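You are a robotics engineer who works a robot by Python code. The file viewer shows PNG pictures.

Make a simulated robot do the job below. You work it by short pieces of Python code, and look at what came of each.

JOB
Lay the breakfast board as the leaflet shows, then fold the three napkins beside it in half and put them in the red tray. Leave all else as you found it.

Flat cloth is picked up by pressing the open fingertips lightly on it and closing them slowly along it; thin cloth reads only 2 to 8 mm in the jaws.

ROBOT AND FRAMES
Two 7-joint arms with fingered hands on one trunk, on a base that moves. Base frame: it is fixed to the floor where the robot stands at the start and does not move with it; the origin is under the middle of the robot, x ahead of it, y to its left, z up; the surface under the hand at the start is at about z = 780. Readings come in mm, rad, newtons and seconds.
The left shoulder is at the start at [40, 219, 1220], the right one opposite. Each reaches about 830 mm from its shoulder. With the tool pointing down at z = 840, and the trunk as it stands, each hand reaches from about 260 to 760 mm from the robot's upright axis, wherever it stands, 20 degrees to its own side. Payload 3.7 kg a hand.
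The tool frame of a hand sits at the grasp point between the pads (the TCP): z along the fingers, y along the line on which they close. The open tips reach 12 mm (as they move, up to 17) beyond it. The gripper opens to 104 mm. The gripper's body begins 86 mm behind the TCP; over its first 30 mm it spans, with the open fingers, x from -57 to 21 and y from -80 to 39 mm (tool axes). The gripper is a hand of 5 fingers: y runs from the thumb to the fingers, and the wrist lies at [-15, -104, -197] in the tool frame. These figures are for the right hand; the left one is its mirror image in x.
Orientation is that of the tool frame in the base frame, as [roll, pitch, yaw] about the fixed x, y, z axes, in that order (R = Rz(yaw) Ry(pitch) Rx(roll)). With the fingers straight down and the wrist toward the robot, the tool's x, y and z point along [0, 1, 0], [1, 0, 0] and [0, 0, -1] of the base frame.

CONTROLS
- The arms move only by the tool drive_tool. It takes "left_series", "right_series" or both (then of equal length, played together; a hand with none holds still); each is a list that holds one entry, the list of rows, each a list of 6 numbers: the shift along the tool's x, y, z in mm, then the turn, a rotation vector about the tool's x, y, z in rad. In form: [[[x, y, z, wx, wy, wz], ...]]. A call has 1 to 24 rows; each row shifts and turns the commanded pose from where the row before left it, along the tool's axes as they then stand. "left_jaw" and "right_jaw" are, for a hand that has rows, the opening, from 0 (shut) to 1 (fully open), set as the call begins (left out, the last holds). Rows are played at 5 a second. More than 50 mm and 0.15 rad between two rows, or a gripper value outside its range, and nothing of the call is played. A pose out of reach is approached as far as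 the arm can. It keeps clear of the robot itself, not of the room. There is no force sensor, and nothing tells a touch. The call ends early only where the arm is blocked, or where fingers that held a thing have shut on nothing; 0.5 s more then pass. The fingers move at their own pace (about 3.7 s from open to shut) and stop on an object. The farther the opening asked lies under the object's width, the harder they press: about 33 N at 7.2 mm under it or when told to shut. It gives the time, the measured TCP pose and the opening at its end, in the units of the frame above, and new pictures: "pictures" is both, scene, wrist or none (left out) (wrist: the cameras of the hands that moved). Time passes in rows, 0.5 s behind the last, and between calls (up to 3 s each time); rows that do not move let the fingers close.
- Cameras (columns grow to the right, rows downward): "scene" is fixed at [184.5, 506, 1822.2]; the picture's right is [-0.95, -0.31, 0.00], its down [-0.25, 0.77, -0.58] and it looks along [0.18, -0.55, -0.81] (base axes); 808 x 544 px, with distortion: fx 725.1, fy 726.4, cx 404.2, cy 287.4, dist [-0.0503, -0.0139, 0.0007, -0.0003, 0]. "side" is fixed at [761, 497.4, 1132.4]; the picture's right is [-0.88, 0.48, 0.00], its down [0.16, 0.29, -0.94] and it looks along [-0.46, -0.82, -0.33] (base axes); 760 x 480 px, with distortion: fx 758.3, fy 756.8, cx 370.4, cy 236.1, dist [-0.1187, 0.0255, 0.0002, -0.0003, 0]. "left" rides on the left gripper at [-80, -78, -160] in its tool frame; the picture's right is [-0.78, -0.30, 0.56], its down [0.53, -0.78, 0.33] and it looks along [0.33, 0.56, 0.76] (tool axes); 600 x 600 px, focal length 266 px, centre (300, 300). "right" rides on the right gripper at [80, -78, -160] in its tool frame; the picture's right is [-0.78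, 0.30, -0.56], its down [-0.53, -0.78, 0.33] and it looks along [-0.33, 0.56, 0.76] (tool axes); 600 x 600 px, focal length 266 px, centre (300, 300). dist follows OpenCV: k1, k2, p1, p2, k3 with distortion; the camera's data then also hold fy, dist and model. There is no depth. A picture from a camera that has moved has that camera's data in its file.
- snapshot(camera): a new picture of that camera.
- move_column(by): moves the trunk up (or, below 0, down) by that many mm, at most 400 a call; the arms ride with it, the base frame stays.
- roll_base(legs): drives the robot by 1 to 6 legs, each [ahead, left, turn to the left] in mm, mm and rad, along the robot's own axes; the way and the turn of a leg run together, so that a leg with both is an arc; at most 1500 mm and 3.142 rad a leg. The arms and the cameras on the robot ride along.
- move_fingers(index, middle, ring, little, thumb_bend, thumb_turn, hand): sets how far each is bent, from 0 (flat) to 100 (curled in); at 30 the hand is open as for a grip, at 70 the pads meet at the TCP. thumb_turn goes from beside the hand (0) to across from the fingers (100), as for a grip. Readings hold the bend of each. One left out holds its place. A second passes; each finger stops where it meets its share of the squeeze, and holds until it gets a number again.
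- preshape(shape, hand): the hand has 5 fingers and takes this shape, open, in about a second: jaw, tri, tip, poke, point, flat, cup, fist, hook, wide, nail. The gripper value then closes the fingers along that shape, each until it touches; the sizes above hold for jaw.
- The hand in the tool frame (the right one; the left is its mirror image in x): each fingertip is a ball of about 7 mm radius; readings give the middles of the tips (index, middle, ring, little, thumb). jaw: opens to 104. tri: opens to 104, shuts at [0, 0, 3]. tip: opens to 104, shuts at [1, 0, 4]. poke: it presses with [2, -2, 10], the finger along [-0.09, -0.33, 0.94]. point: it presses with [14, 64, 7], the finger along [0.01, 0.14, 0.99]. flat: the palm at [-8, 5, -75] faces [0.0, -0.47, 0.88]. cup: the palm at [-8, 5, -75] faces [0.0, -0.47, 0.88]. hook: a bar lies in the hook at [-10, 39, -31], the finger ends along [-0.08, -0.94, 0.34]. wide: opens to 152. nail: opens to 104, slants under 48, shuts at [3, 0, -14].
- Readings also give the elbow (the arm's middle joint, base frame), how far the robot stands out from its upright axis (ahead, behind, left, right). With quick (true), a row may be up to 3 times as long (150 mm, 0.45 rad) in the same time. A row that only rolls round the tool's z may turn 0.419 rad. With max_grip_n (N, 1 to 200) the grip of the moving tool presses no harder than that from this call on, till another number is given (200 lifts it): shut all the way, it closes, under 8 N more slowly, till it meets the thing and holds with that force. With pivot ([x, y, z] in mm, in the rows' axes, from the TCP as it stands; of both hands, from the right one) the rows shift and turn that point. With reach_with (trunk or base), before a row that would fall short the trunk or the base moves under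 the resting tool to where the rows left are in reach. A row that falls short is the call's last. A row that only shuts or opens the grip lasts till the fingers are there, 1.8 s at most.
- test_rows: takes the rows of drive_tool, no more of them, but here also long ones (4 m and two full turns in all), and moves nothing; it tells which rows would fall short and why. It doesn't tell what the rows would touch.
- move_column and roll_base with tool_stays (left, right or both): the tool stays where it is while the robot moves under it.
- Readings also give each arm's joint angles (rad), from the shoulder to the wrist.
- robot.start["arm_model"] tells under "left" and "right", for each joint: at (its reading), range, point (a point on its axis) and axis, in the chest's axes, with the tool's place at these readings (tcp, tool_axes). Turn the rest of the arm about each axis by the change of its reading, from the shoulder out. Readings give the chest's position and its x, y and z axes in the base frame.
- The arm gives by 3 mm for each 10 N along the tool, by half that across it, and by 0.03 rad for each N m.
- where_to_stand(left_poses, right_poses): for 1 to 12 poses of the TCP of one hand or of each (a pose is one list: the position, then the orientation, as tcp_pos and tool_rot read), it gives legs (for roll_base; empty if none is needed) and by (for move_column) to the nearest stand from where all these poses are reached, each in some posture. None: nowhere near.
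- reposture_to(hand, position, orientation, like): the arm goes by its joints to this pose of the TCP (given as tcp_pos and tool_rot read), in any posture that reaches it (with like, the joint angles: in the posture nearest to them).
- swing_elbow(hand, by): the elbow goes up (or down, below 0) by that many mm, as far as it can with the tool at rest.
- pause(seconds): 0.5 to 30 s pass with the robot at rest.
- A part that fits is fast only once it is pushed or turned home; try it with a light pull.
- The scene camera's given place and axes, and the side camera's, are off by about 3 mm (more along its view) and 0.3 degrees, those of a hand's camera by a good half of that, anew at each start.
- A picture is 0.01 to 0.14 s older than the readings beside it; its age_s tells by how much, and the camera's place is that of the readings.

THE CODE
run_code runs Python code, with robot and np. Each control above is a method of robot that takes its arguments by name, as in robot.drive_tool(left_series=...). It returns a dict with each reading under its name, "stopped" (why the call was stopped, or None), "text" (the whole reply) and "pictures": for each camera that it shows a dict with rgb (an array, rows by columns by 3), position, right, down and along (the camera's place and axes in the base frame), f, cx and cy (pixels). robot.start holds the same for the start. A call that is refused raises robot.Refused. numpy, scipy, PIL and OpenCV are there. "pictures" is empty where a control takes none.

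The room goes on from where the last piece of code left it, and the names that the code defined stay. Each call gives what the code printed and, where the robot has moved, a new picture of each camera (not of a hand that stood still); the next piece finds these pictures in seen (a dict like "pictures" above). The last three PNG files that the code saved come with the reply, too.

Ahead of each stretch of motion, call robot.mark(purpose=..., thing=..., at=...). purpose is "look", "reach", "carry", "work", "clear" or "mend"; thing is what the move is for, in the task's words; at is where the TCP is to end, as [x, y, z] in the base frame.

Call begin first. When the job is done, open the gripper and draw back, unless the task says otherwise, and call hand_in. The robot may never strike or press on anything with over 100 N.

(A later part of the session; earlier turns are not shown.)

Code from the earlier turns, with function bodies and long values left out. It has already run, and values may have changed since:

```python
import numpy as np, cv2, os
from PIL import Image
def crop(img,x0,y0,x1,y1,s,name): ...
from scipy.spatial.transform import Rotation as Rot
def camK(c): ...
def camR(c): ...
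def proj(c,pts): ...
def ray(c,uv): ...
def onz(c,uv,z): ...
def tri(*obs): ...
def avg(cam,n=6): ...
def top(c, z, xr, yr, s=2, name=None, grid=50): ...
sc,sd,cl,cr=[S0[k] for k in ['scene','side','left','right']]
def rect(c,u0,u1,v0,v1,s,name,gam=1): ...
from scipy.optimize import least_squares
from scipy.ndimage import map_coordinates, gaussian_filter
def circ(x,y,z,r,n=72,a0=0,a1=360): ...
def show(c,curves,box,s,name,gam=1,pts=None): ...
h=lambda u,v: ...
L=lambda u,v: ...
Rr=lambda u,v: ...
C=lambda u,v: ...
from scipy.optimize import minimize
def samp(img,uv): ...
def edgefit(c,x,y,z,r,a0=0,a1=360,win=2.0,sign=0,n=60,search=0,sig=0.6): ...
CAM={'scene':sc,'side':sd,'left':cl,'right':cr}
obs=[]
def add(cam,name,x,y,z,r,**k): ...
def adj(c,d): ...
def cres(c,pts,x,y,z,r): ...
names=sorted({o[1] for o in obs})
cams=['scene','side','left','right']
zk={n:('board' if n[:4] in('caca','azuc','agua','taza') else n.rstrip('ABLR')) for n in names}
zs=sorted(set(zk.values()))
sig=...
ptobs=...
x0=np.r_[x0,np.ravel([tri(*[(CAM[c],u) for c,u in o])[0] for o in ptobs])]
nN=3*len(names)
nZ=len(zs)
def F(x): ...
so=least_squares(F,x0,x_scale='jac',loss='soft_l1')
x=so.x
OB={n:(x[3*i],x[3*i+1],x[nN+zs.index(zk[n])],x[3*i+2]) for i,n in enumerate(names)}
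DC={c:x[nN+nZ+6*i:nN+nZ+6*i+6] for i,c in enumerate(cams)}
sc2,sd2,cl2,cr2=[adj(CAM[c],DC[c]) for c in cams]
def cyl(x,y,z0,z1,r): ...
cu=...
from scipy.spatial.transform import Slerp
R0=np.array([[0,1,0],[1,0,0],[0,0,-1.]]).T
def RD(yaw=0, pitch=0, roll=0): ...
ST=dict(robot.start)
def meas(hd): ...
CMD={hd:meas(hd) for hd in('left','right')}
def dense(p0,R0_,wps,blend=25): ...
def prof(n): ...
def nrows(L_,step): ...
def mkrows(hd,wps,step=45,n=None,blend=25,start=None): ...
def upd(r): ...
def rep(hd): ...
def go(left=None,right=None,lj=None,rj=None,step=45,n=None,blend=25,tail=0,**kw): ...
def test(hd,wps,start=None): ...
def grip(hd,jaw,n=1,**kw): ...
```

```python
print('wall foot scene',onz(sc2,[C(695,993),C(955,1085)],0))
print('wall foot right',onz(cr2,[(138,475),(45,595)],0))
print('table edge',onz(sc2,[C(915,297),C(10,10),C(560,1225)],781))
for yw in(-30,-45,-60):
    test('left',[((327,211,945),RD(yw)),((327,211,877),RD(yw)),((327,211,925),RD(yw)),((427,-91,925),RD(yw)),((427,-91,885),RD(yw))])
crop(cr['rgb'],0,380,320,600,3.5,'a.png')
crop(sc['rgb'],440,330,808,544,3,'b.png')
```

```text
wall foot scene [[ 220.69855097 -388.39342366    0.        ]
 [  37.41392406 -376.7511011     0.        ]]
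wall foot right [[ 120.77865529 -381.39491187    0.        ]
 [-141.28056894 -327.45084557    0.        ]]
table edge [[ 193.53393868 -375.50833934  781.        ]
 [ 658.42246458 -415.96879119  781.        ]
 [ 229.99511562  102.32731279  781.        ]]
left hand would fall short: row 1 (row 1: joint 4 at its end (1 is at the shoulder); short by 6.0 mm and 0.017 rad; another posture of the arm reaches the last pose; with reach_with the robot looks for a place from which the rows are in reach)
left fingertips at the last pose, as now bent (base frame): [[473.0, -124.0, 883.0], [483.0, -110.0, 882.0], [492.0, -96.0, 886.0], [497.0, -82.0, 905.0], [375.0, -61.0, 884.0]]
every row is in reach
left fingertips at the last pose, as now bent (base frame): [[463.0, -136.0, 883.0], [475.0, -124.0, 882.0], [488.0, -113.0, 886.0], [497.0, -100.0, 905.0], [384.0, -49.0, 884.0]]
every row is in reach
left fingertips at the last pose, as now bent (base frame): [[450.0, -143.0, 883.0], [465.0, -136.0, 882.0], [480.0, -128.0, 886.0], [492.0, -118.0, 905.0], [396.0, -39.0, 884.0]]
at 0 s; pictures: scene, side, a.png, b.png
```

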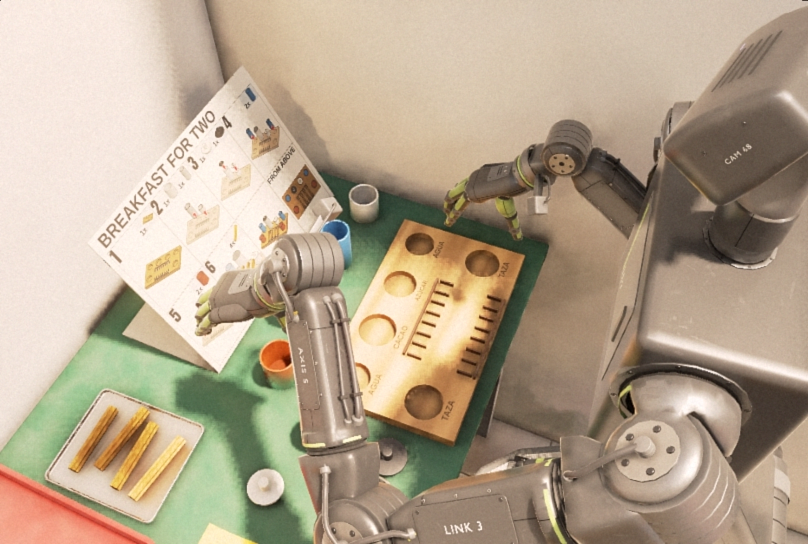

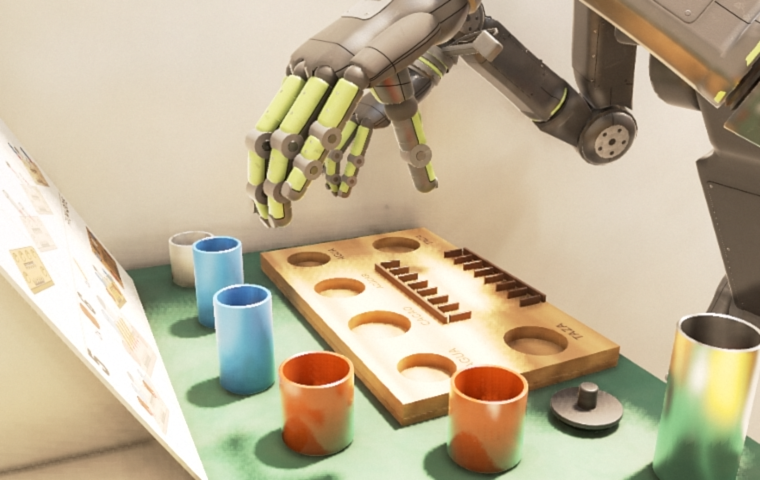

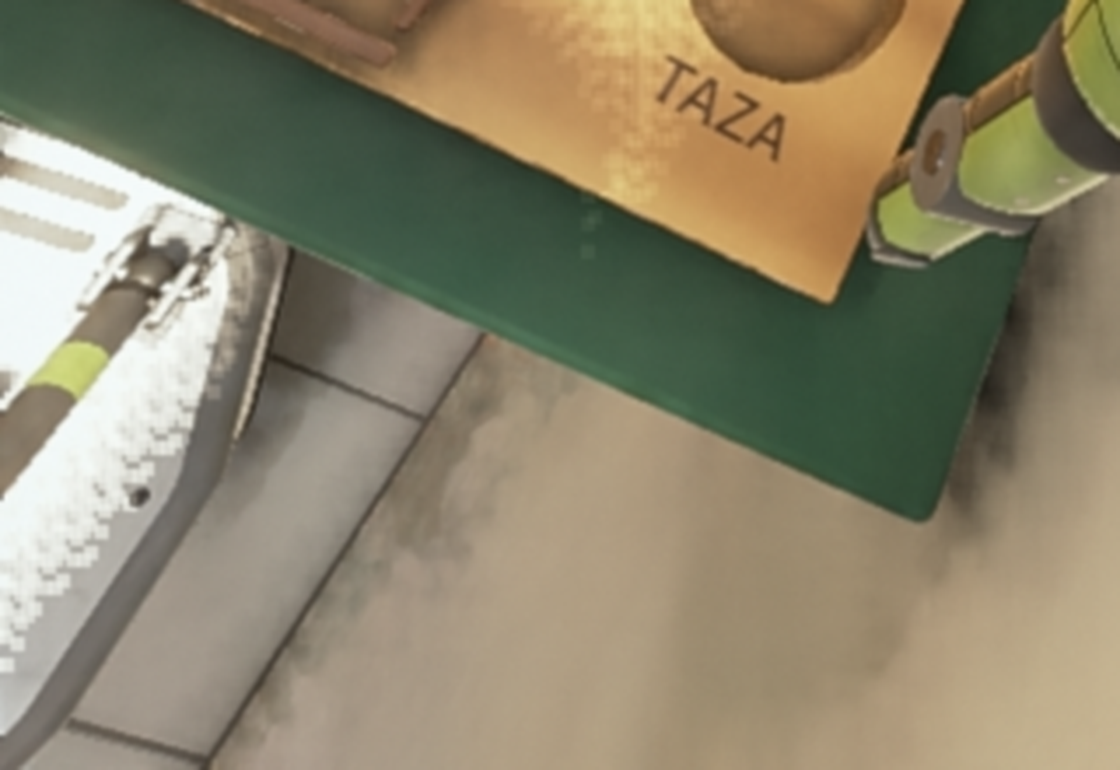

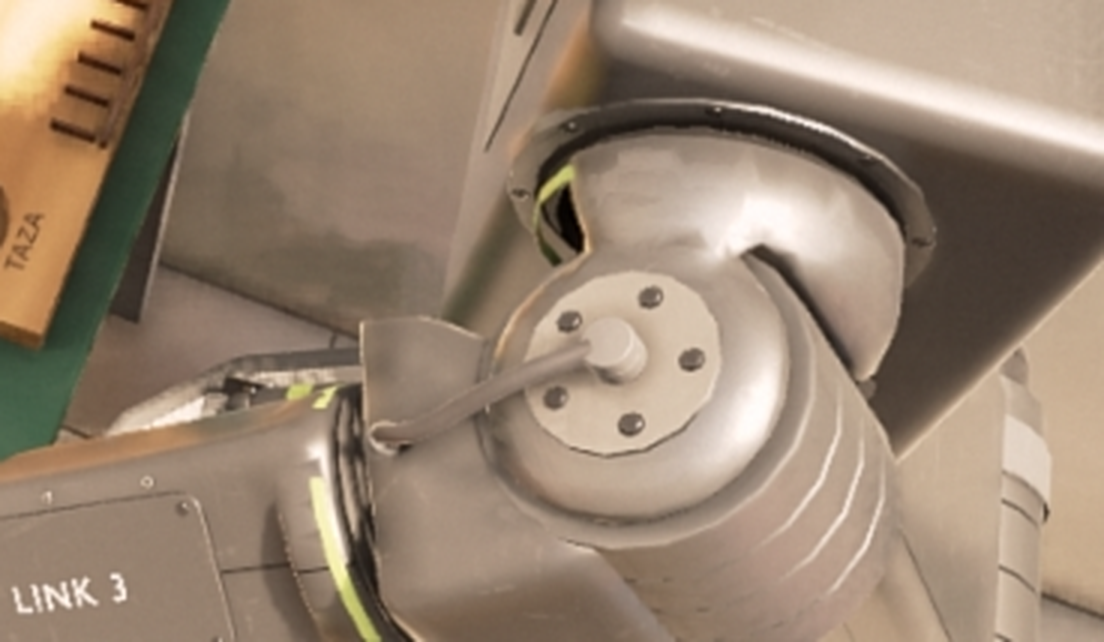

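```python
def ony(c,uv,y):
    r=ray(c,uv); t=(y-c['position'][1])/r[:,1]; return c['position']+r*t[:,None]
for y in(-80,0,80): print(y,ony(sd2,[(700,160),(718,240),(735,305),(690,305),(722,105),(648,20),(655,80)],y).round(0).tolist())
print(onz(sc2,[(668,165),(640,335),(600,400),(630,330)],1290).round(0))
crop(sd['rgb'],540,0,760,340,3.5,'a.png')
r=test('right',[((542,-342,880),RD(0))]); print({k:v for k,v in r.items() if k not in('pictures','text')})
def pose6(p,R): return list(map(float,np.r_[p,Rot.from_matrix(R).as_euler('xyz')]))
r=robot.where_to_stand(left_poses=[pose6((790,215,795),RD(0)),pose6((790,215,870),RD(0)),pose6((305,-203,810),RD(-94)),pose6((305,-70,810),RD(-94))]); print(r['text'])
```

```text
-80 [[-15.0, -80.0, 919.0], [-76.0, -80.0, 805.0], [-141.0, -80.0, 697.0], [-38.0, -80.0, 720.0], [-43.0, -80.0, 985.0], [105.0, -80.0, 1087.0], [84.0, -80.0, 1022.0]]
0 [[93.0, 0.0, 949.0], [40.0, 0.0, 850.0], [-15.0, 0.0, 757.0], [73.0, 0.0, 777.0], [69.0, 0.0, 1006.0], [196.0, 0.0, 1093.0], [178.0, 0.0, 1037.0]]
80 [[201.0, 80.0, 979.0], [156.0, 80.0, 896.0], [110.0, 80.0, 818.0], [184.0, 80.0, 835.0], [180.0, 80.0, 1026.0], [287.0, 80.0, 1100.0], [272.0, 80.0, 1052.0]]
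[[  92.  -86. 1290.]
 [  93.  131. 1290.]
 [ 116.  203. 1290.]
 [ 102.  128. 1290.]]
every row is in reach
right fingertips at the last pose, as now bent (base frame): [[599.0, -336.0, 879.0], [600.0, -353.0, 878.0], [600.0, -370.0, 882.0], [598.0, -385.0, 901.0], [482.0, -342.0, 879.0]]
{'stopped': None, 'every row is in reach': '', 'right fingertips at the last pose, as now bent (base frame)': [[599.0, -336.0, 879.0], [600.0, -353.0, 878.0], [600.0, -370.0, 882.0], [598.0, -385.0, 901.0], [482.0, -342.0, 879.0]]}
legs: [[225.0, 0.0, 0.0]]
by: 0.0
at 0 s; pictures: scene, side, a.png
```

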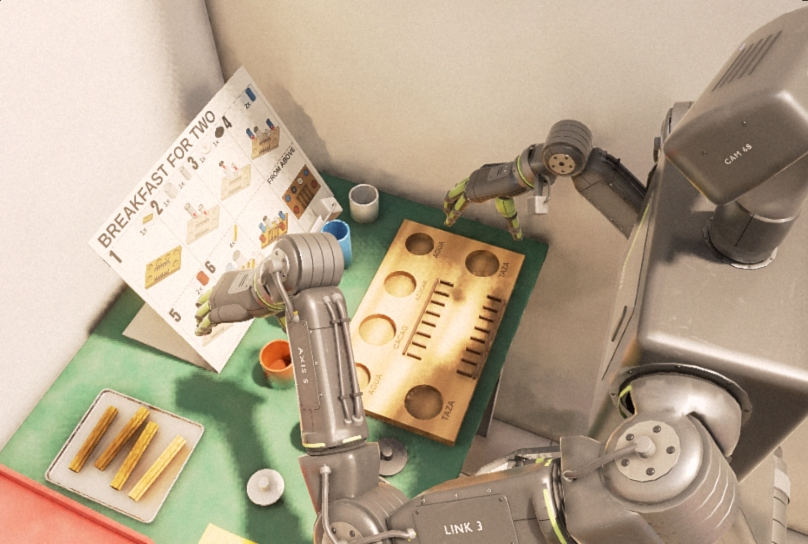

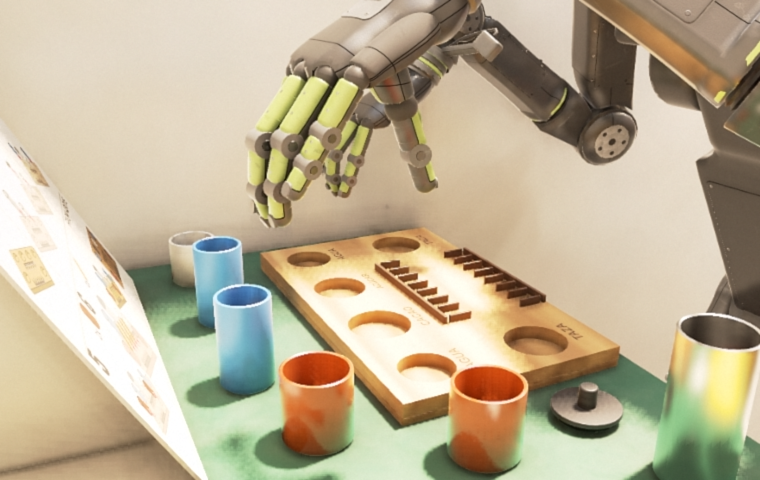

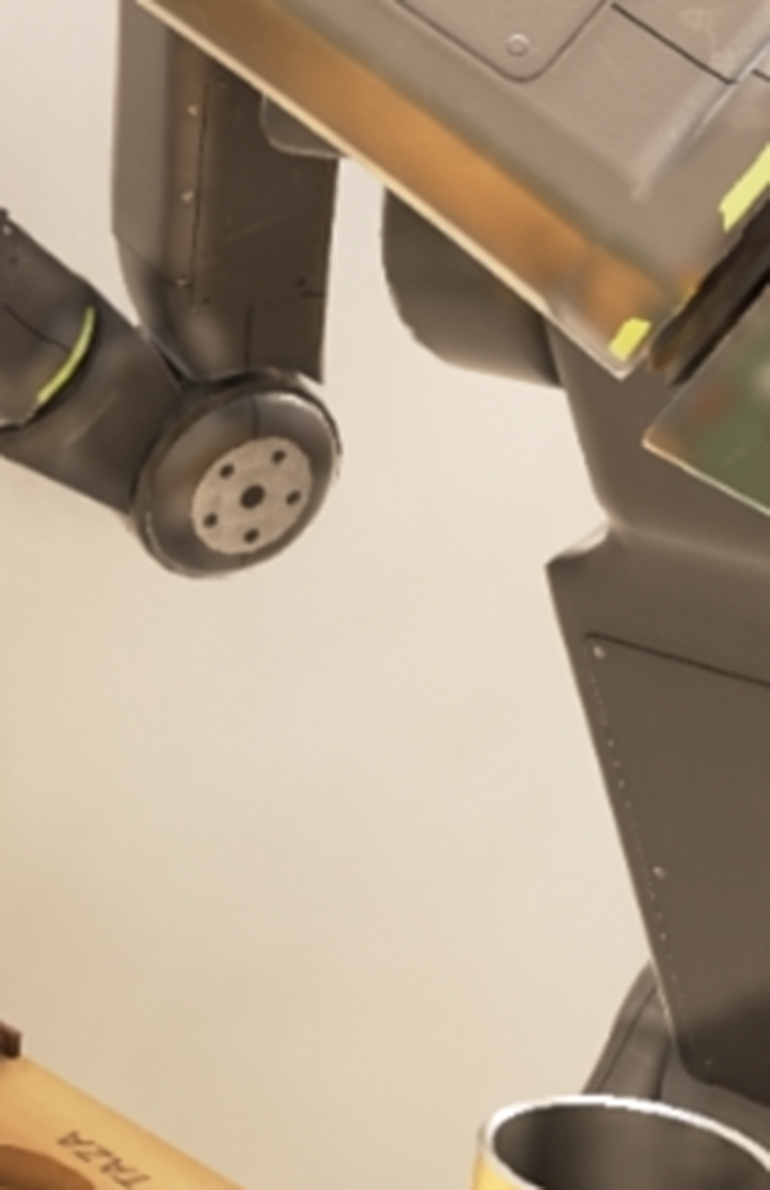

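```python
def mark(p,t,at): robot.mark(purpose=p,thing=t,at=[float(round(v,1)) for v in at])
mark('reach','cocoa pot',(327,211,877))
r=robot.preshape(shape='tri',hand='left'); upd(r); print(r['text'])
r=go(left=[((335,208,965),RD(-55)),((327,211,935),RD(-55))],lj=0.92)
print(r['text'])
```

```text
time: 0.9
left_tcp_pos: [540.7, 61.7, 992.2]
left_tool_rot: [-3.135, 0.007, 1.567]
left_width: 102.0
left_shape: tri
left_bend: [31.0, 30.0, 92.0, 92.0, 30.0, 97.0]
left_fingertips: [[-8.1, 58.0, 3.7], [9.1, 59.1, 3.8], [24.8, -7.5, -49.4], [35.5, -9.1, -55.2], [0.5, -58.6, 2.1]]
left_joint angles: [0.932, 0.281, -0.817, 1.756, 0.414, -1.737, 0.852]
left_elbow: [296.0, 293.1, 1047.1]
right_tcp_pos: [309.6, -291.4, 881.5]
right_tool_rot: [3.137, -0.007, 1.576]
right_width: 103.7
right_shape: jaw
right_bend: [30.0, 30.0, 30.0, 30.0, 30.0, 97.0]
right_fingertips: [[6.4, 58.3, 3.7], [-11.0, 58.7, 4.4], [-28.2, 58.9, 0.0], [-43.1, 56.7, -18.6], [-0.4, -59.5, 2.0]]
right_joint angles: [-0.328, 0.182, 0.349, 2.496, 0.396, -1.559, -0.059]
right_elbow: [-42.9, -283.1, 920.0]
trunk travel left (down, up): [-457.0, 14.0]
robot x, y, heading: [0.5, -2.9, -0.002]
stands out: [620.0, 300.0, 360.0, 360.0]
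chest position: [1.4, -0.8, 1219.6]
chest axes: [[1.0, 0.0, -0.0013], [0.0, 1.0, 0.0006], [0.0013, -0.0006, 1.0]]
left t 3.5 pos [325.3 212.4 935.7] err [-1.7  1.4  0.7] [ 0.002 -0.001 -0.002] w 94.8 q [0.168, 1.25, -0.391, 2.37, 1.26, -1.012, -0.105] stop None
time: 3.5
left_tcp_pos: [325.3, 212.4, 935.7]
left_tool_rot: [-3.14, -0.002, 0.609]
left_width: 94.8
left_shape: tri
left_bend: [34.0, 33.0, 95.0, 96.0, 33.0, 98.0]
left_fingertips: [[-8.4, 53.7, 4.6], [8.4, 55.4, 3.1], [24.8, -8.1, -55.3], [36.6, -8.2, -62.6], [0.3, -55.1, 2.6]]
left_joint angles: [0.168, 1.25, -0.391, 2.37, 1.26, -1.012, -0.105]
left_elbow: [76.0, 518.0, 1116.9]
right_tcp_pos: [308.6, -290.5, 882.4]
right_tool_rot: [3.136, -0.005, 1.576]
right_width: 103.7
right_shape: jaw
right_bend: [30.0, 30.0, 30.0, 30.0, 30.0, 97.0]
right_fingertips: [[6.4, 58.3, 3.7], [-11.0, 58.7, 4.4], [-28.2, 58.9, 0.0], [-43.1, 56.7, -18.6], [-0.4, -59.5, 2.0]]
right_joint angles: [-0.328, 0.182, 0.347, 2.494, 0.394, -1.559, -0.059]
right_elbow: [-42.1, -283.0, 920.0]
left joints allow a turn about the tool's z of: [3.665, -0.349]
trunk travel left (down, up): [-457.0, 14.0]
robot x, y, heading: [0.5, -2.9, -0.002]
stands out: [390.0, 300.0, 600.0, 360.0]
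chest position: [0.2, 0.8, 1219.6]
chest axes: [[1.0, 0.0, -0.0001], [0.0, 1.0, -0.0007], [0.0001, 0.0007, 1.0]]
at 3 s; pictures: scene, left, side
```

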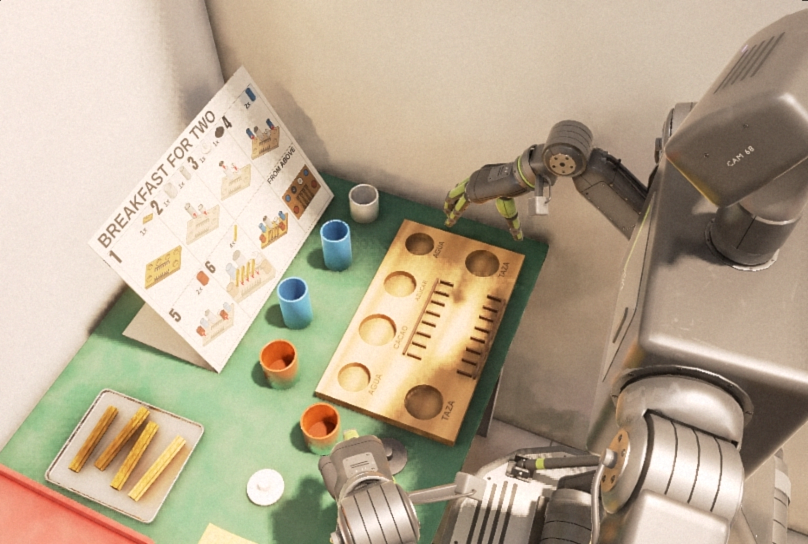

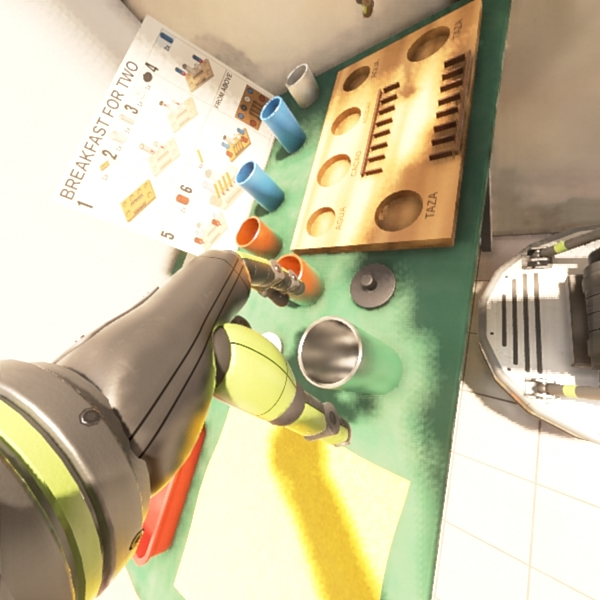

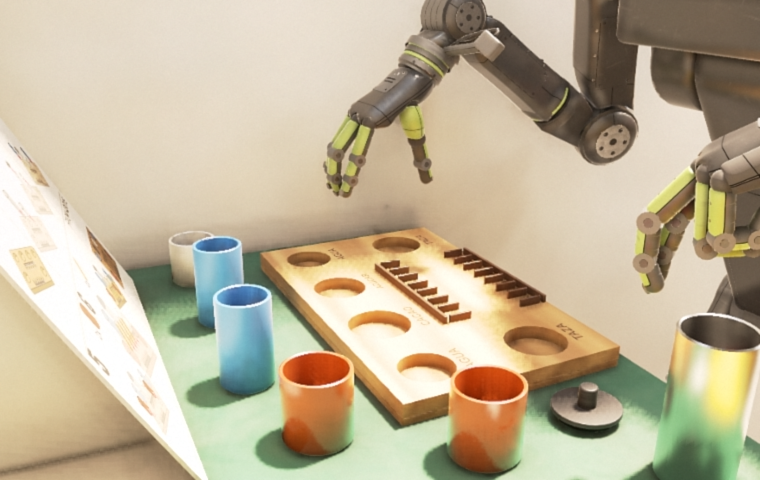

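```python
S1={k:avg(k,4) for k in ['scene','side','left']}
c=S1['left']; p,R=meas('left')
for z in(895,899,903):
    q=onz(c,[(330,353)],z)[0]; pp,pts=edgefit(c,q[0],q[1],z,26.6,sign=1,search=2); print(z,pp)
for nm in['tazaL','cacao','aguaL','tazaR']:
    o=OB[nm]; print(nm,np.round(o,1),edgefit(c,*o,search=8)[0])
s=adj(S1['side'],DC['side'])
tp=lambda pts,hd='left':meas(hd)[0]+np.array(pts,float)@meas(hd)[1].T
lines=[tp([[25,y,z] for y in range(-10,50,2)]) for z in(-10,-20,-30)]+[tp(ST['left_fingertips'])]
show(s,lines,(600,100,760,380),4,'a.png')
show(c,[tp(ST['left_fingertips']),circ(*pp[:2],903,pp[2])],(220,220,440,470),4,'b.png')
AM=robot.start['arm_model']
def FK(hd,q):
    m=AM[hd]; T=np.eye(4); pts=[];axs=[]
    for i in range(7):
        a=np.array(m['axis'][i]);a=a/np.linalg.norm(a);o=np.array(m['point'][i])
        pts.append(T[:3,:3]@o+T[:3,3]); axs.append(T[:3,:3]@a)
        Rj=Rot.from_rotvec(a*(q[i]-m['at'][i])).as_matrix(); M=np.eye(4);M[:3,:3]=Rj;M[:3,3]=o-Rj@o; T=T@M
    Rt=np.array(m['tool_axes']).T; U,_,V=np.linalg.svd(Rt)
    return T[:3,:3]@m['tcp']+T[:3,3],T[:3,:3]@U@V,np.array(pts),np.array(axs)
def simIK(hd,q,path,chest,k=0,qn=None):
    q=np.array(q,float); rng=np.array(AM[hd]['range']); out=[]
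    for P_,R_ in path:
        for it in range(6):
            p,R,pts,ax=FK(hd,q)
            e=np.r_[(P_-chest-p)/1000,Rot.from_matrix(R_@R.T).as_rotvec()]
            J=np.r_[np.cross(ax,(p-pts)/1000).T,ax.T]
            dq=np.linalg.pinv(J)@e
            if k and it==0: dq+=(np.eye(7)-np.linalg.pinv(J)@J)@(k*(qn-q))
            q=np.clip(q+dq,rng[:,0],rng[:,1])
        out.append((q.copy(),FK(hd,q)[2][3]+chest,np.linalg.norm(e[:3])*1000))
    return out
def densepath(p,R,wps,n=60):
    ss,pp,sl=dense(p,R,wps); return [(pp[i],sl(min(ss[i],sl.times[-1])).as_matrix()) for i in np.linspace(0,599,n).astype(int)]
p0=np.array(robot.start['left_tcp_pos']);Rs=Rot.from_euler('xyz',robot.start['left_tool_rot']).as_matrix()
pa=densepath(p0,Rs,[((335,208,965),RD(-55)),((327,211,935),RD(-55))])
o=simIK('left',robot.start['left_joint angles'],pa,np.array([1,0,1219.6]));print(o[-1][0].round(2),o[-1][1].round(),o[-1][2])
print(ST['left_joint angles'],ST['left_elbow'])
```

```text
895 [331.1 205.3  27.4]
899 [328.7 205.8  26.9]
903 [326.5 206.3  26.3]
tazaL [315.1  11.6 800.6  30.4] [318.7   2.6  30.6]
cacao [427.6 -91.1 800.6  31.3] [ 433.7 -101.3   31.4]
aguaL [433.6   4.3 800.6  26.4] [437.9  -4.   26.1]
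tazaR [ 297.1 -279.4  800.6   30.3] [ 303.3 -298.5   31. ]
[ 0.18  1.24 -0.41  2.36  1.25 -1.01 -0.1 ] [  77.  517. 1114.] 8.038873388460928e-14
[0.168, 1.25, -0.391, 2.37, 1.26, -1.012, -0.105] [76.0, 518.0, 1116.9]
at 3 s; pictures: a.png, b.png
```

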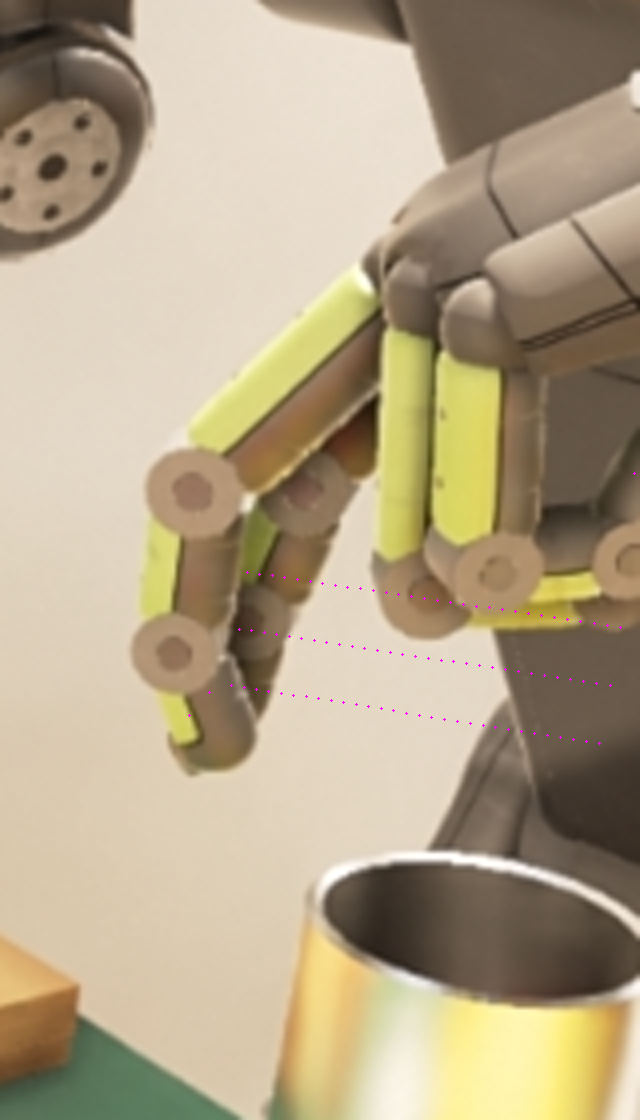

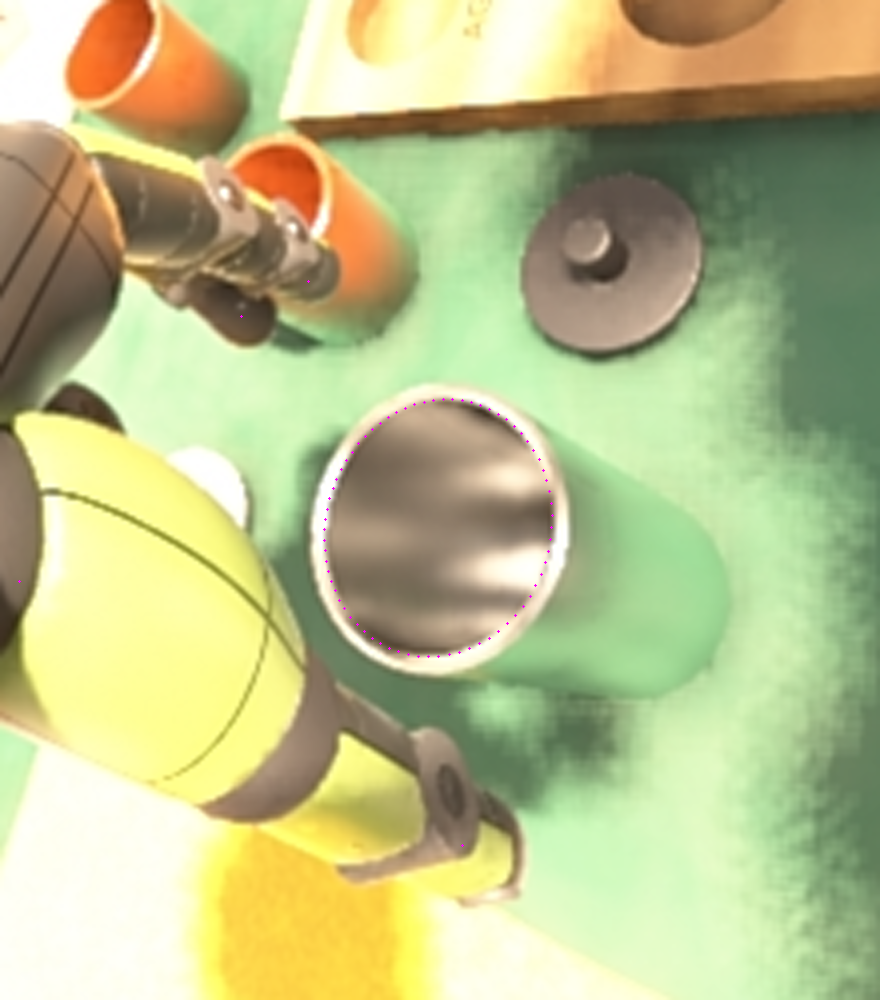

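```python
def rebase(*hds):
    for hd in hds or ('left','right'): CMD[hd]=meas(hd)
def chest(): return np.array(ST['chest position'],float)
def pred(hd,wps,q=None,start=None,ch=None,verbose=True):
    p,R=start or meas(hd); ch=chest() if ch is None else np.array(ch,float); q=ST[hd+'_joint angles'] if q is None else q
    rng=np.array(AM[hd]['range'])
    for w in wps:
        Rw=R if len(w)<2 or w[1] is None else w[1]
        o=simIK(hd,q,densepath(p,R,[(w[0],Rw)],20),ch); q=o[-1][0]; p,R=np.array(w[0],float),Rw
        Q=np.array([a[0] for a in o]); E=np.array([a[1] for a in o]); mar=np.minimum(Q-rng[:,0],rng[:,1]-Q).min(0)
        if verbose: print(np.round(p),'q',q.round(2),'elb',E[-1].round(),'ey',E[:,1].min().round(),E[:,1].max().round(),'ez',E[:,2].min().round(),'margin j%d %.2f'%(mar.argmin()+1,mar.min()),'res %.1f'%max(a[2] for a in o))
    return q,(p,R)
pred('left',[((327.5,206,888),RD(-55)),((327.5,206,935),RD(-55)),((431,-98,930),RD(-45))])
rebase()
go(left=[((327.5,206,912),RD(-55)),((327.5,206,888),RD(-55))],step=20,lj=0.8)
r=grip('left',0.0,n=1,max_grip_n=15); print(ST['left_fingertips'])
```

```text
[328. 206. 888.] q [ 0.11  1.15 -0.47  2.3   1.12 -0.96 -0.15] elb [  72.  507. 1086.] ey 507.0 518.0 ez 1086.0 margin j4 0.15 res 0.0
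[328. 206. 935.] q [ 0.2   1.2  -0.41  2.37  1.23 -1.05 -0.09] elb [  80.  514. 1105.] ey 507.0 514.0 ez 1086.0 margin j4 0.15 res 0.0
[431. -98. 930.] q [ 0.76  0.08 -0.97  1.78  0.5  -1.48  0.38] elb [265. 229. 998.] ey 229.0 514.0 ez 989.0 margin j4 0.15 res 0.0
left t 5.5 pos [328.6 205.4 888.8] err [ 1.1 -0.6  0.8] [-0.002  0.001  0.   ] w 82.2 q [0.113, 1.161, -0.473, 2.299, 1.127, -0.956, -0.145] stop None
left t 7.4 pos [328.7 205.3 887.8] err [ 1.2 -0.7 -0.2] [-0.007  0.     0.   ] w 51.0 q [0.11, 1.162, -0.473, 2.297, 1.131, -0.951, -0.148] stop None
[[-9.0, 31.3, 3.8], [8.0, 33.1, 3.6], [23.5, -7.3, -60.7], [36.2, -7.9, -66.1], [0.5, -34.9, 3.2]]
at 7 s; pictures: scene, left, side
```

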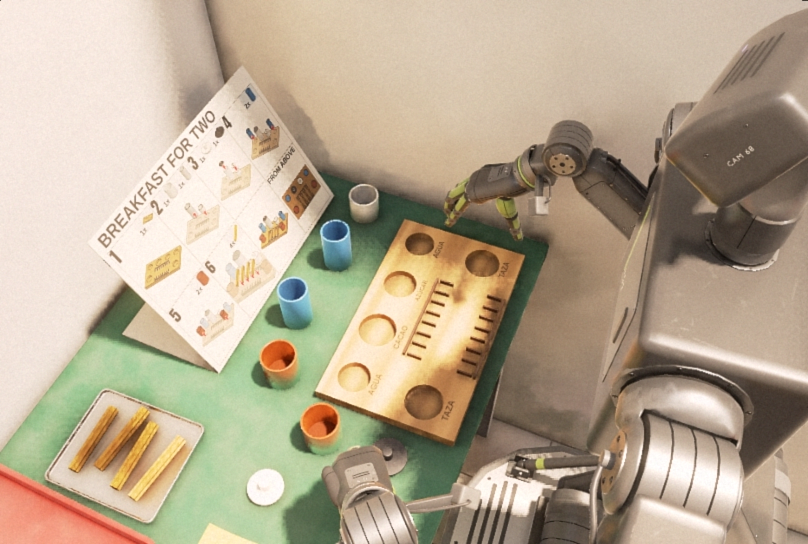

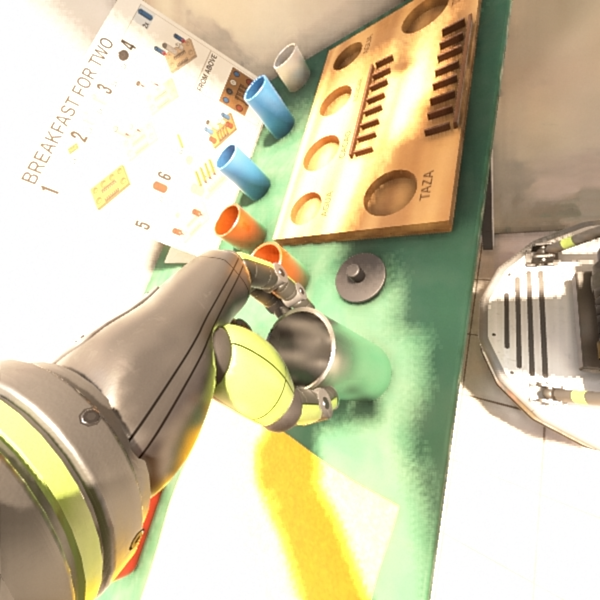

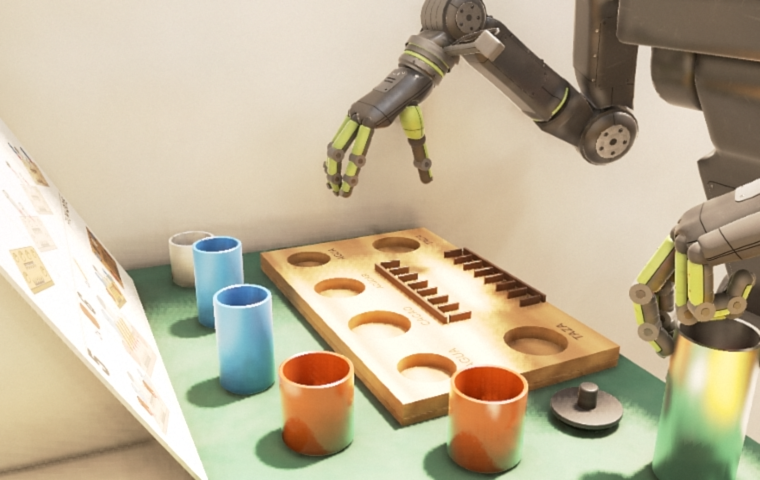

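```python
mark('carry','cocoa pot',(430,-97,896))
rebase(); zg=CMD['left'][0][2]
go(left=[((328.7,205.3,zg+50),RD(-55)),((365,70,zg+50),RD(-52)),((430,-97,zg+42),RD(-45)),((430,-97,zg+28),RD(-45))],step=36)
S2={k:avg(k,4) for k in ['scene','side','left']}
crop(S2['left']['rgb'],240,250,460,470,4.5,'a.png')
crop(S2['side']['rgb'],290,130,470,360,4.5,'b.png')
print(ST['left_fingertips'])
```

```text
left t 11.2 pos [430.3 -96.9 914.9] err [ 0.3  0.1 -0.9] [0.006 0.003 0.002] w 50.1 q [0.738, 0.098, -0.991, 1.787, 0.487, -1.457, 0.386] stop None
[[-9.0, 31.3, 3.8], [8.1, 31.8, 4.4], [25.2, -4.2, -66.2], [37.4, -4.8, -71.5], [-1.2, -35.1, 2.7]]
at 11 s; pictures: scene, left, side, a.png, b.png
```

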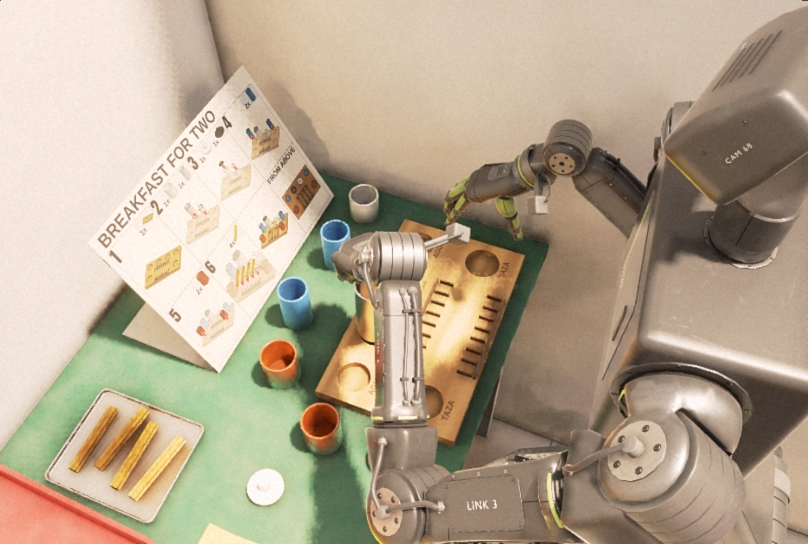

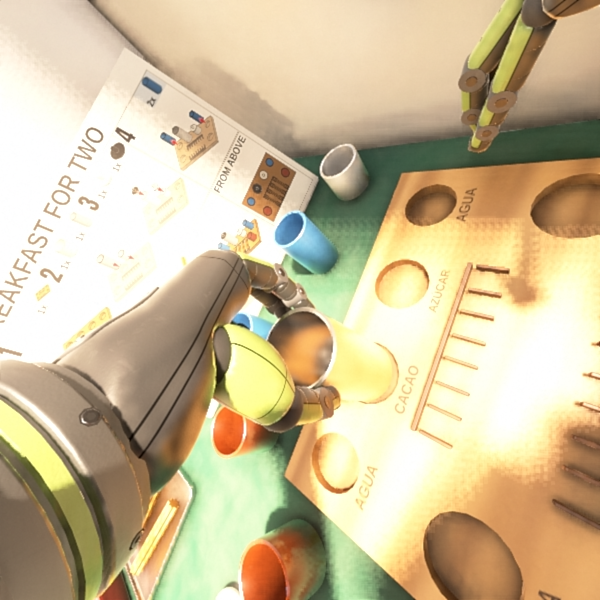

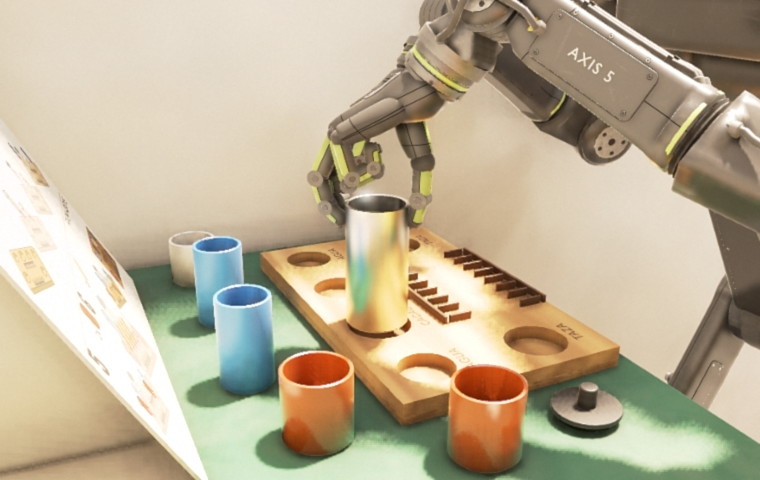

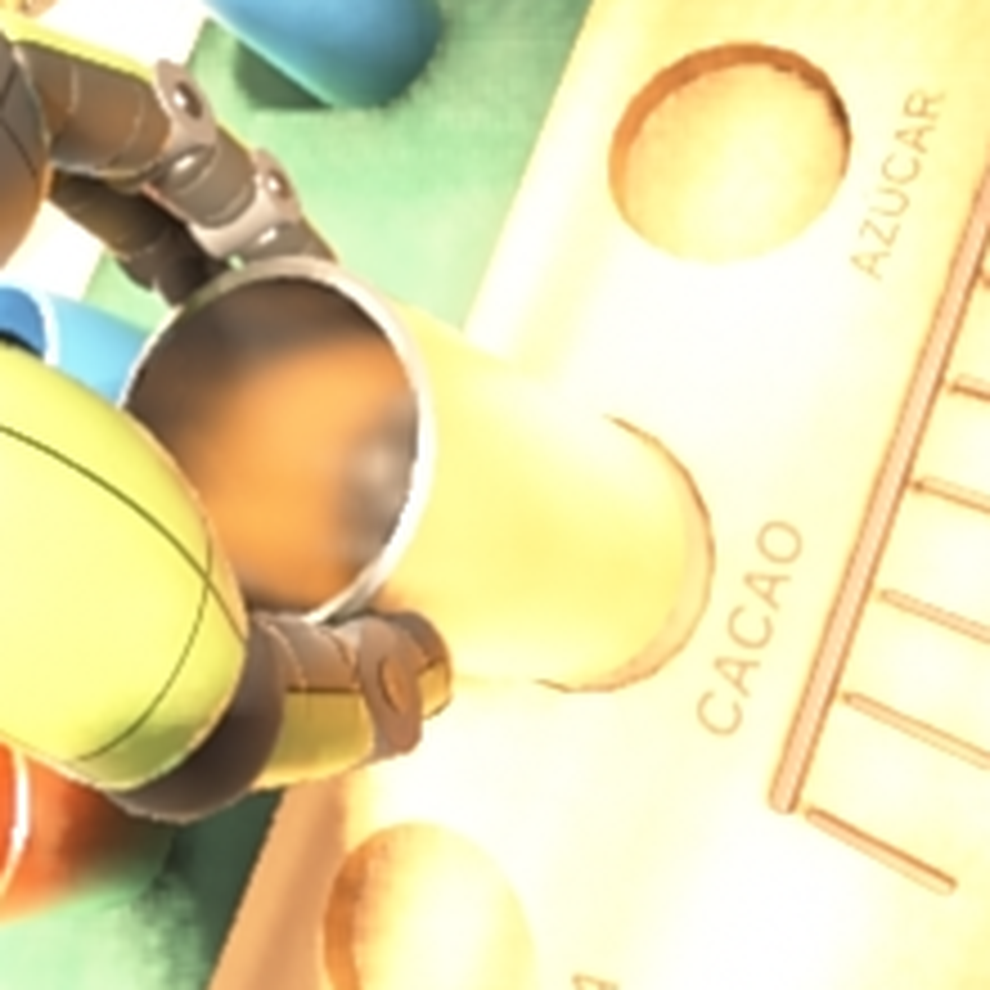

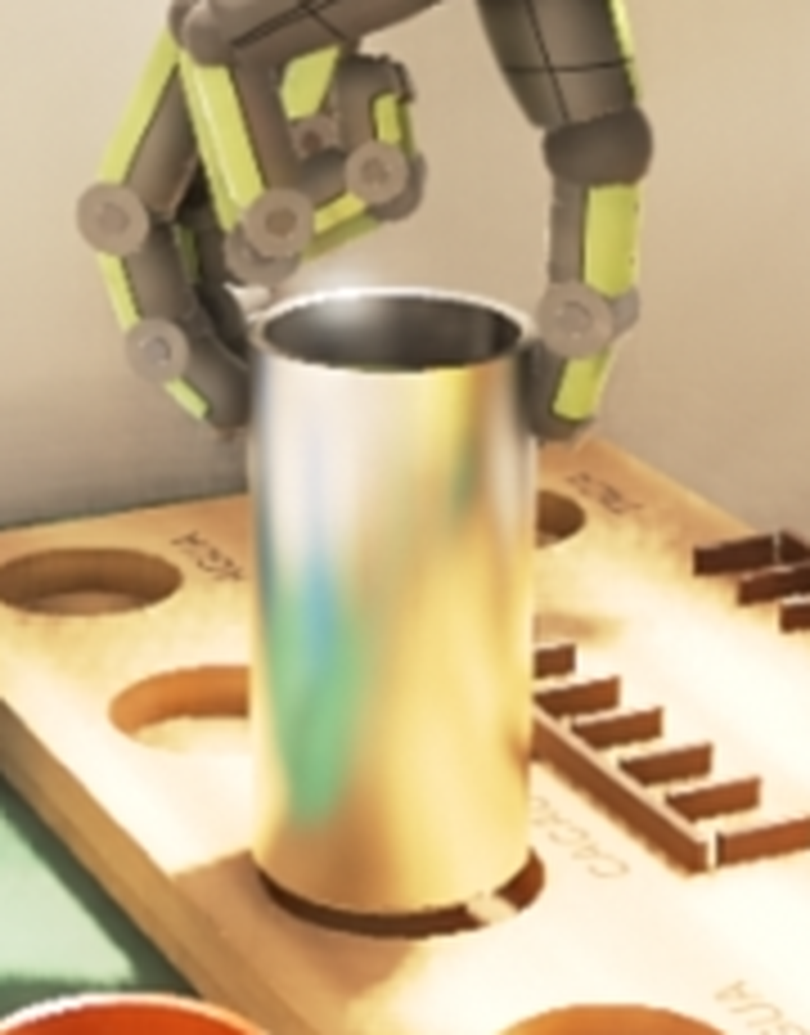

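```python
def smooth(c,sig=0.6):
    return np.stack([gaussian_filter(c['rgb'][...,k].astype(float),sig) for k in range(3)],2)
def search(img,uv,nn,win,sign=0,thr=5):
    ts=np.arange(-win,win+.01,.1); G=[]
    for t in ts:
        d=samp(img,uv+(t+.6)*nn)-samp(img,uv+(t-.6)*nn)
        G.append(np.linalg.norm(d,axis=1) if sign==0 else np.maximum(sign*d.sum(1),0)/1.7)
    G=np.array(G); i=(G*np.exp(-.5*(ts/(win*1.2))**2)[:,None]).argmax(0)
    for _ in range(6):
        j=np.arange(len(i)); up=G[np.minimum(i+1,len(ts)-1),j]>G[i,j]; dn=G[np.maximum(i-1,0),j]>G[i,j]; i=i+up-(dn&~up)
    H,W=img.shape[:2]
    ok=(i>0)&(i<len(ts)-1)&(G[i,np.arange(len(i))]>thr)&(uv[:,0]>3)&(uv[:,0]<W-4)&(uv[:,1]>3)&(uv[:,1]<H-4)
    return uv+ts[i][:,None]*nn,ok
def nrm(c,P_,T_,O_):
    uv=proj(c,P_); t=proj(c,P_+T_*.3)-uv; t/=np.linalg.norm(t,axis=1,keepdims=True)+1e-9; nn=np.c_[t[:,1],-t[:,0]]
    o=proj(c,P_+O_*.3)-uv; return uv,nn*np.sign((o*nn).sum(1)+1e-12)[:,None]
def circ3(C_,ax,r,a):
    ax=ax/np.linalg.norm(ax); e1=np.cross([0,1,0],ax); e1/=np.linalg.norm(e1); e2=np.cross(ax,e1)
    O=np.cos(a)[:,None]*e1+np.sin(a)[:,None]*e2; return C_+r*O,np.cross(ax,O),O
ZU=np.array([0,0,1.])
HANDMASK={}
def visible(cam,uv):
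    if cam not in HANDMASK: return np.ones(len(uv),bool)
    return np.array([cv2.pointPolygonTest(HANDMASK[cam],(float(u),float(v)),False)<0 for u,v in uv])
HANDMASK['left']=np.array([(0,352),(55,355),(190,255),(240,243),(290,262),(322,308),(290,318),(262,335),(300,385),(345,385),(345,415),(280,438),(215,408),(155,500),(150,560),(105,600),(0,600)],np.float32)
HANDMASK['right']=np.c_[599-HANDMASK['left'][:,0],HANDMASK['left'][:,1]].astype(np.float32)
def pnp(c,cam,feats,verbose=True):
    # feats: list of circles (x,y,z,r)
    img=smooth(c); found=[]
    for o in feats:
        p,_=edgefit(c,*o,search=10); found.append(p)
    def f0(d):
        c2=adj(c,d); return np.r_[np.concatenate([proj(c2,[o[0],o[1],o[2]])[0]-proj(c,[p[0],p[1],o[2]])[0] for o,p in zip(feats,found)]),d/np.array([6,6,4,.008,.008,.008])]
    d=least_squares(f0,np.zeros(6),loss='soft_l1',x_scale=[1,1,1,.003,.003,.003]).x
    a=np.linspace(0,2*np.pi,60,endpoint=False); G=[circ3(np.array(o[:3]),ZU,o[3],a) for o in feats]; P_,T_,O_=[np.vstack([g[k] for g in G]) for k in range(3)]
    for win in(2.5,1.5,1.2):
        uv,nn=nrm(adj(c,d),P_,T_,O_); e,ok=search(img,uv,nn,win); ok&=visible(cam,uv)
        so=least_squares(lambda d:np.r_[((proj(adj(c,d),P_[ok])-e[ok])*nn[ok]).sum(1)/.5,d/np.array([6,6,4,.008,.008,.008])],d,loss='cauchy',x_scale=[1,1,1,.003,.003,.003]); d=so.x
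    if verbose: print('pnp',d[:3].round(1),np.degrees(d[3:]).round(2),'n',ok.sum(),'med',np.median(abs(so.fun[:-6])*.5).round(2))
    return adj(c,d)
def cylpts(c,B,ax,r,rin,hh):
    ax=ax/np.linalg.norm(ax); v=c['position']-B; v=v-ax*(v@ax); dist=np.linalg.norm(v)
    e1=np.cross([0,1,0],ax); e1/=np.linalg.norm(e1); e2=np.cross(ax,e1); a0=np.arctan2(v@e2,v@e1); da=np.arccos(min(r/dist,1))
    parts={'rim':circ3(B+ax*hh,ax,rin,np.linspace(0,2*np.pi,50,endpoint=False)),'bot':circ3(B,ax,r,a0+np.linspace(-.9,.9,30)*da)}
    Ps=[];Os=[]
    for s in(-1,1):
        p,_,o=circ3(B,ax,r,np.array([a0+s*da])); Ps.append(p+np.linspace(.05,.95,20)[:,None]*hh*ax); Os.append(np.repeat(o,20,0))
    parts['sil']=(np.vstack(Ps),np.tile(ax,(40,1)),np.vstack(Os)); return parts
def cylfit(views,B,r,rin,hh,free=(1,1,1,1,1,0,0,0),wins=(4,2.5,1.5,1.2),tiltsig=.03,rimsign=1):
    x=np.r_[B,0,0,r,rin,hh].astype(float); xi=x.copy(); sg=np.where(free,[30,30,10,tiltsig,tiltsig,1,1,3],[.01,.01,.01,1e-4,1e-4,.01,.01,.01])
    imgs=[smooth(v[0]) for v in views]
    geo=lambda c,x,use:[np.vstack([cylpts(c,x[:3],np.r_[x[3:5],1],*x[5:])[u][k] for u in use]) for k in range(3)]
    for win in wins:
        E=[]
        for (c,cam,use),img in zip(views,imgs):
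            pr=cylpts(c,x[:3],np.r_[x[3:5],1],*x[5:]); ee=[];oo=[];ns=[]
            for u in use:
                uv,nn=nrm(c,*pr[u]); e,ok=search(img,uv,nn,win,sign=rimsign if u=='rim' else 0); ee.append(e);oo.append(ok&visible(cam,uv));ns.append(nn)
            E.append((np.vstack(ee),np.concatenate(oo),np.vstack(ns)))
        def f(x):
            return np.concatenate([((proj(v[0],geo(v[0],x,v[2])[0])-e)*nn).sum(1)[ok]/(.35*win) for v,(e,ok,nn) in zip(views,E)]+[(x-xi)/sg*3])
        so=least_squares(f,x,loss='cauchy',x_scale=[1,1,1,.01,.01,1,1,1]); x=so.x
    print('cyl bottom',x[:3].round(1),'tilt',x[3:5].round(3),'r,rin,h',x[5:].round(1),'med px',(np.median(abs(so.fun[:-8]))*.35*win).round(2))
    return x,E
def cylshow(views,x,E,name,seat=None,half=65,s=5):
    ims=[]
    for (c,cam,use),(e,ok,nn) in zip(views,E):
        ax=np.r_[x[3:5],1]; m=proj(c,x[:3]+ax*x[7]/2)[0]; hf=int(max(half,np.abs(proj(c,x[:3])[0]-m).max()+35))
        H,W=c['rgb'].shape[:2]; u0=int(np.clip(m[0]-hf,0,W-2*hf)); v0=int(np.clip(m[1]-hf,0,H-2*hf))
        cu=[g[0] for g in cylpts(c,x[:3],ax,*x[5:]).values()]+([circ(*seat,n=36)] if seat is not None else [])
        ims.append(cv2.resize(show(c,cu,(u0,v0,u0+2*hf,v0+2*hf),650/(2*hf),None),(650,650)))
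    Image.fromarray(np.hstack(ims)).save(name)
cL=pnp(S2['left'],'left',[OB[k] for k in['azucar','aguaR','aguaL','tazaL','sugar','glassR']])
cS=pnp(adj(S2['side'],DC['side']),'side',[OB[k] for k in['aguaR','tazaL','glassL','cupA','cupB']])
V=[(cL,'left',['rim','bot','sil']),(adj(S2['side'],DC['side']),'side',['rim','bot','sil'])]
x,E=cylfit(V,(429,-91,808),29.8,26.6,120,free=(1,1,1,1,1,1,1,1))
cylshow(V,x,E,'a.png',OB['cacao']); print(np.round(OB['cacao'],1))
```

```text
pnp [-1.1  2.3 -1.2] [ 0.78 -0.46  0.07] n 341 med 0.2
pnp [ 0.1 -0.2 -0.2] [-0.01 -0.   -0.02] n 296 med 0.2
cyl bottom [428.8 -93.5 805.4] tilt [0.008 0.011] r,rin,h [ 29.7  26.4 119.6] med px 0.29
[427.6 -91.1 800.6  31.3]
at 11 s; pictures: a.png
```

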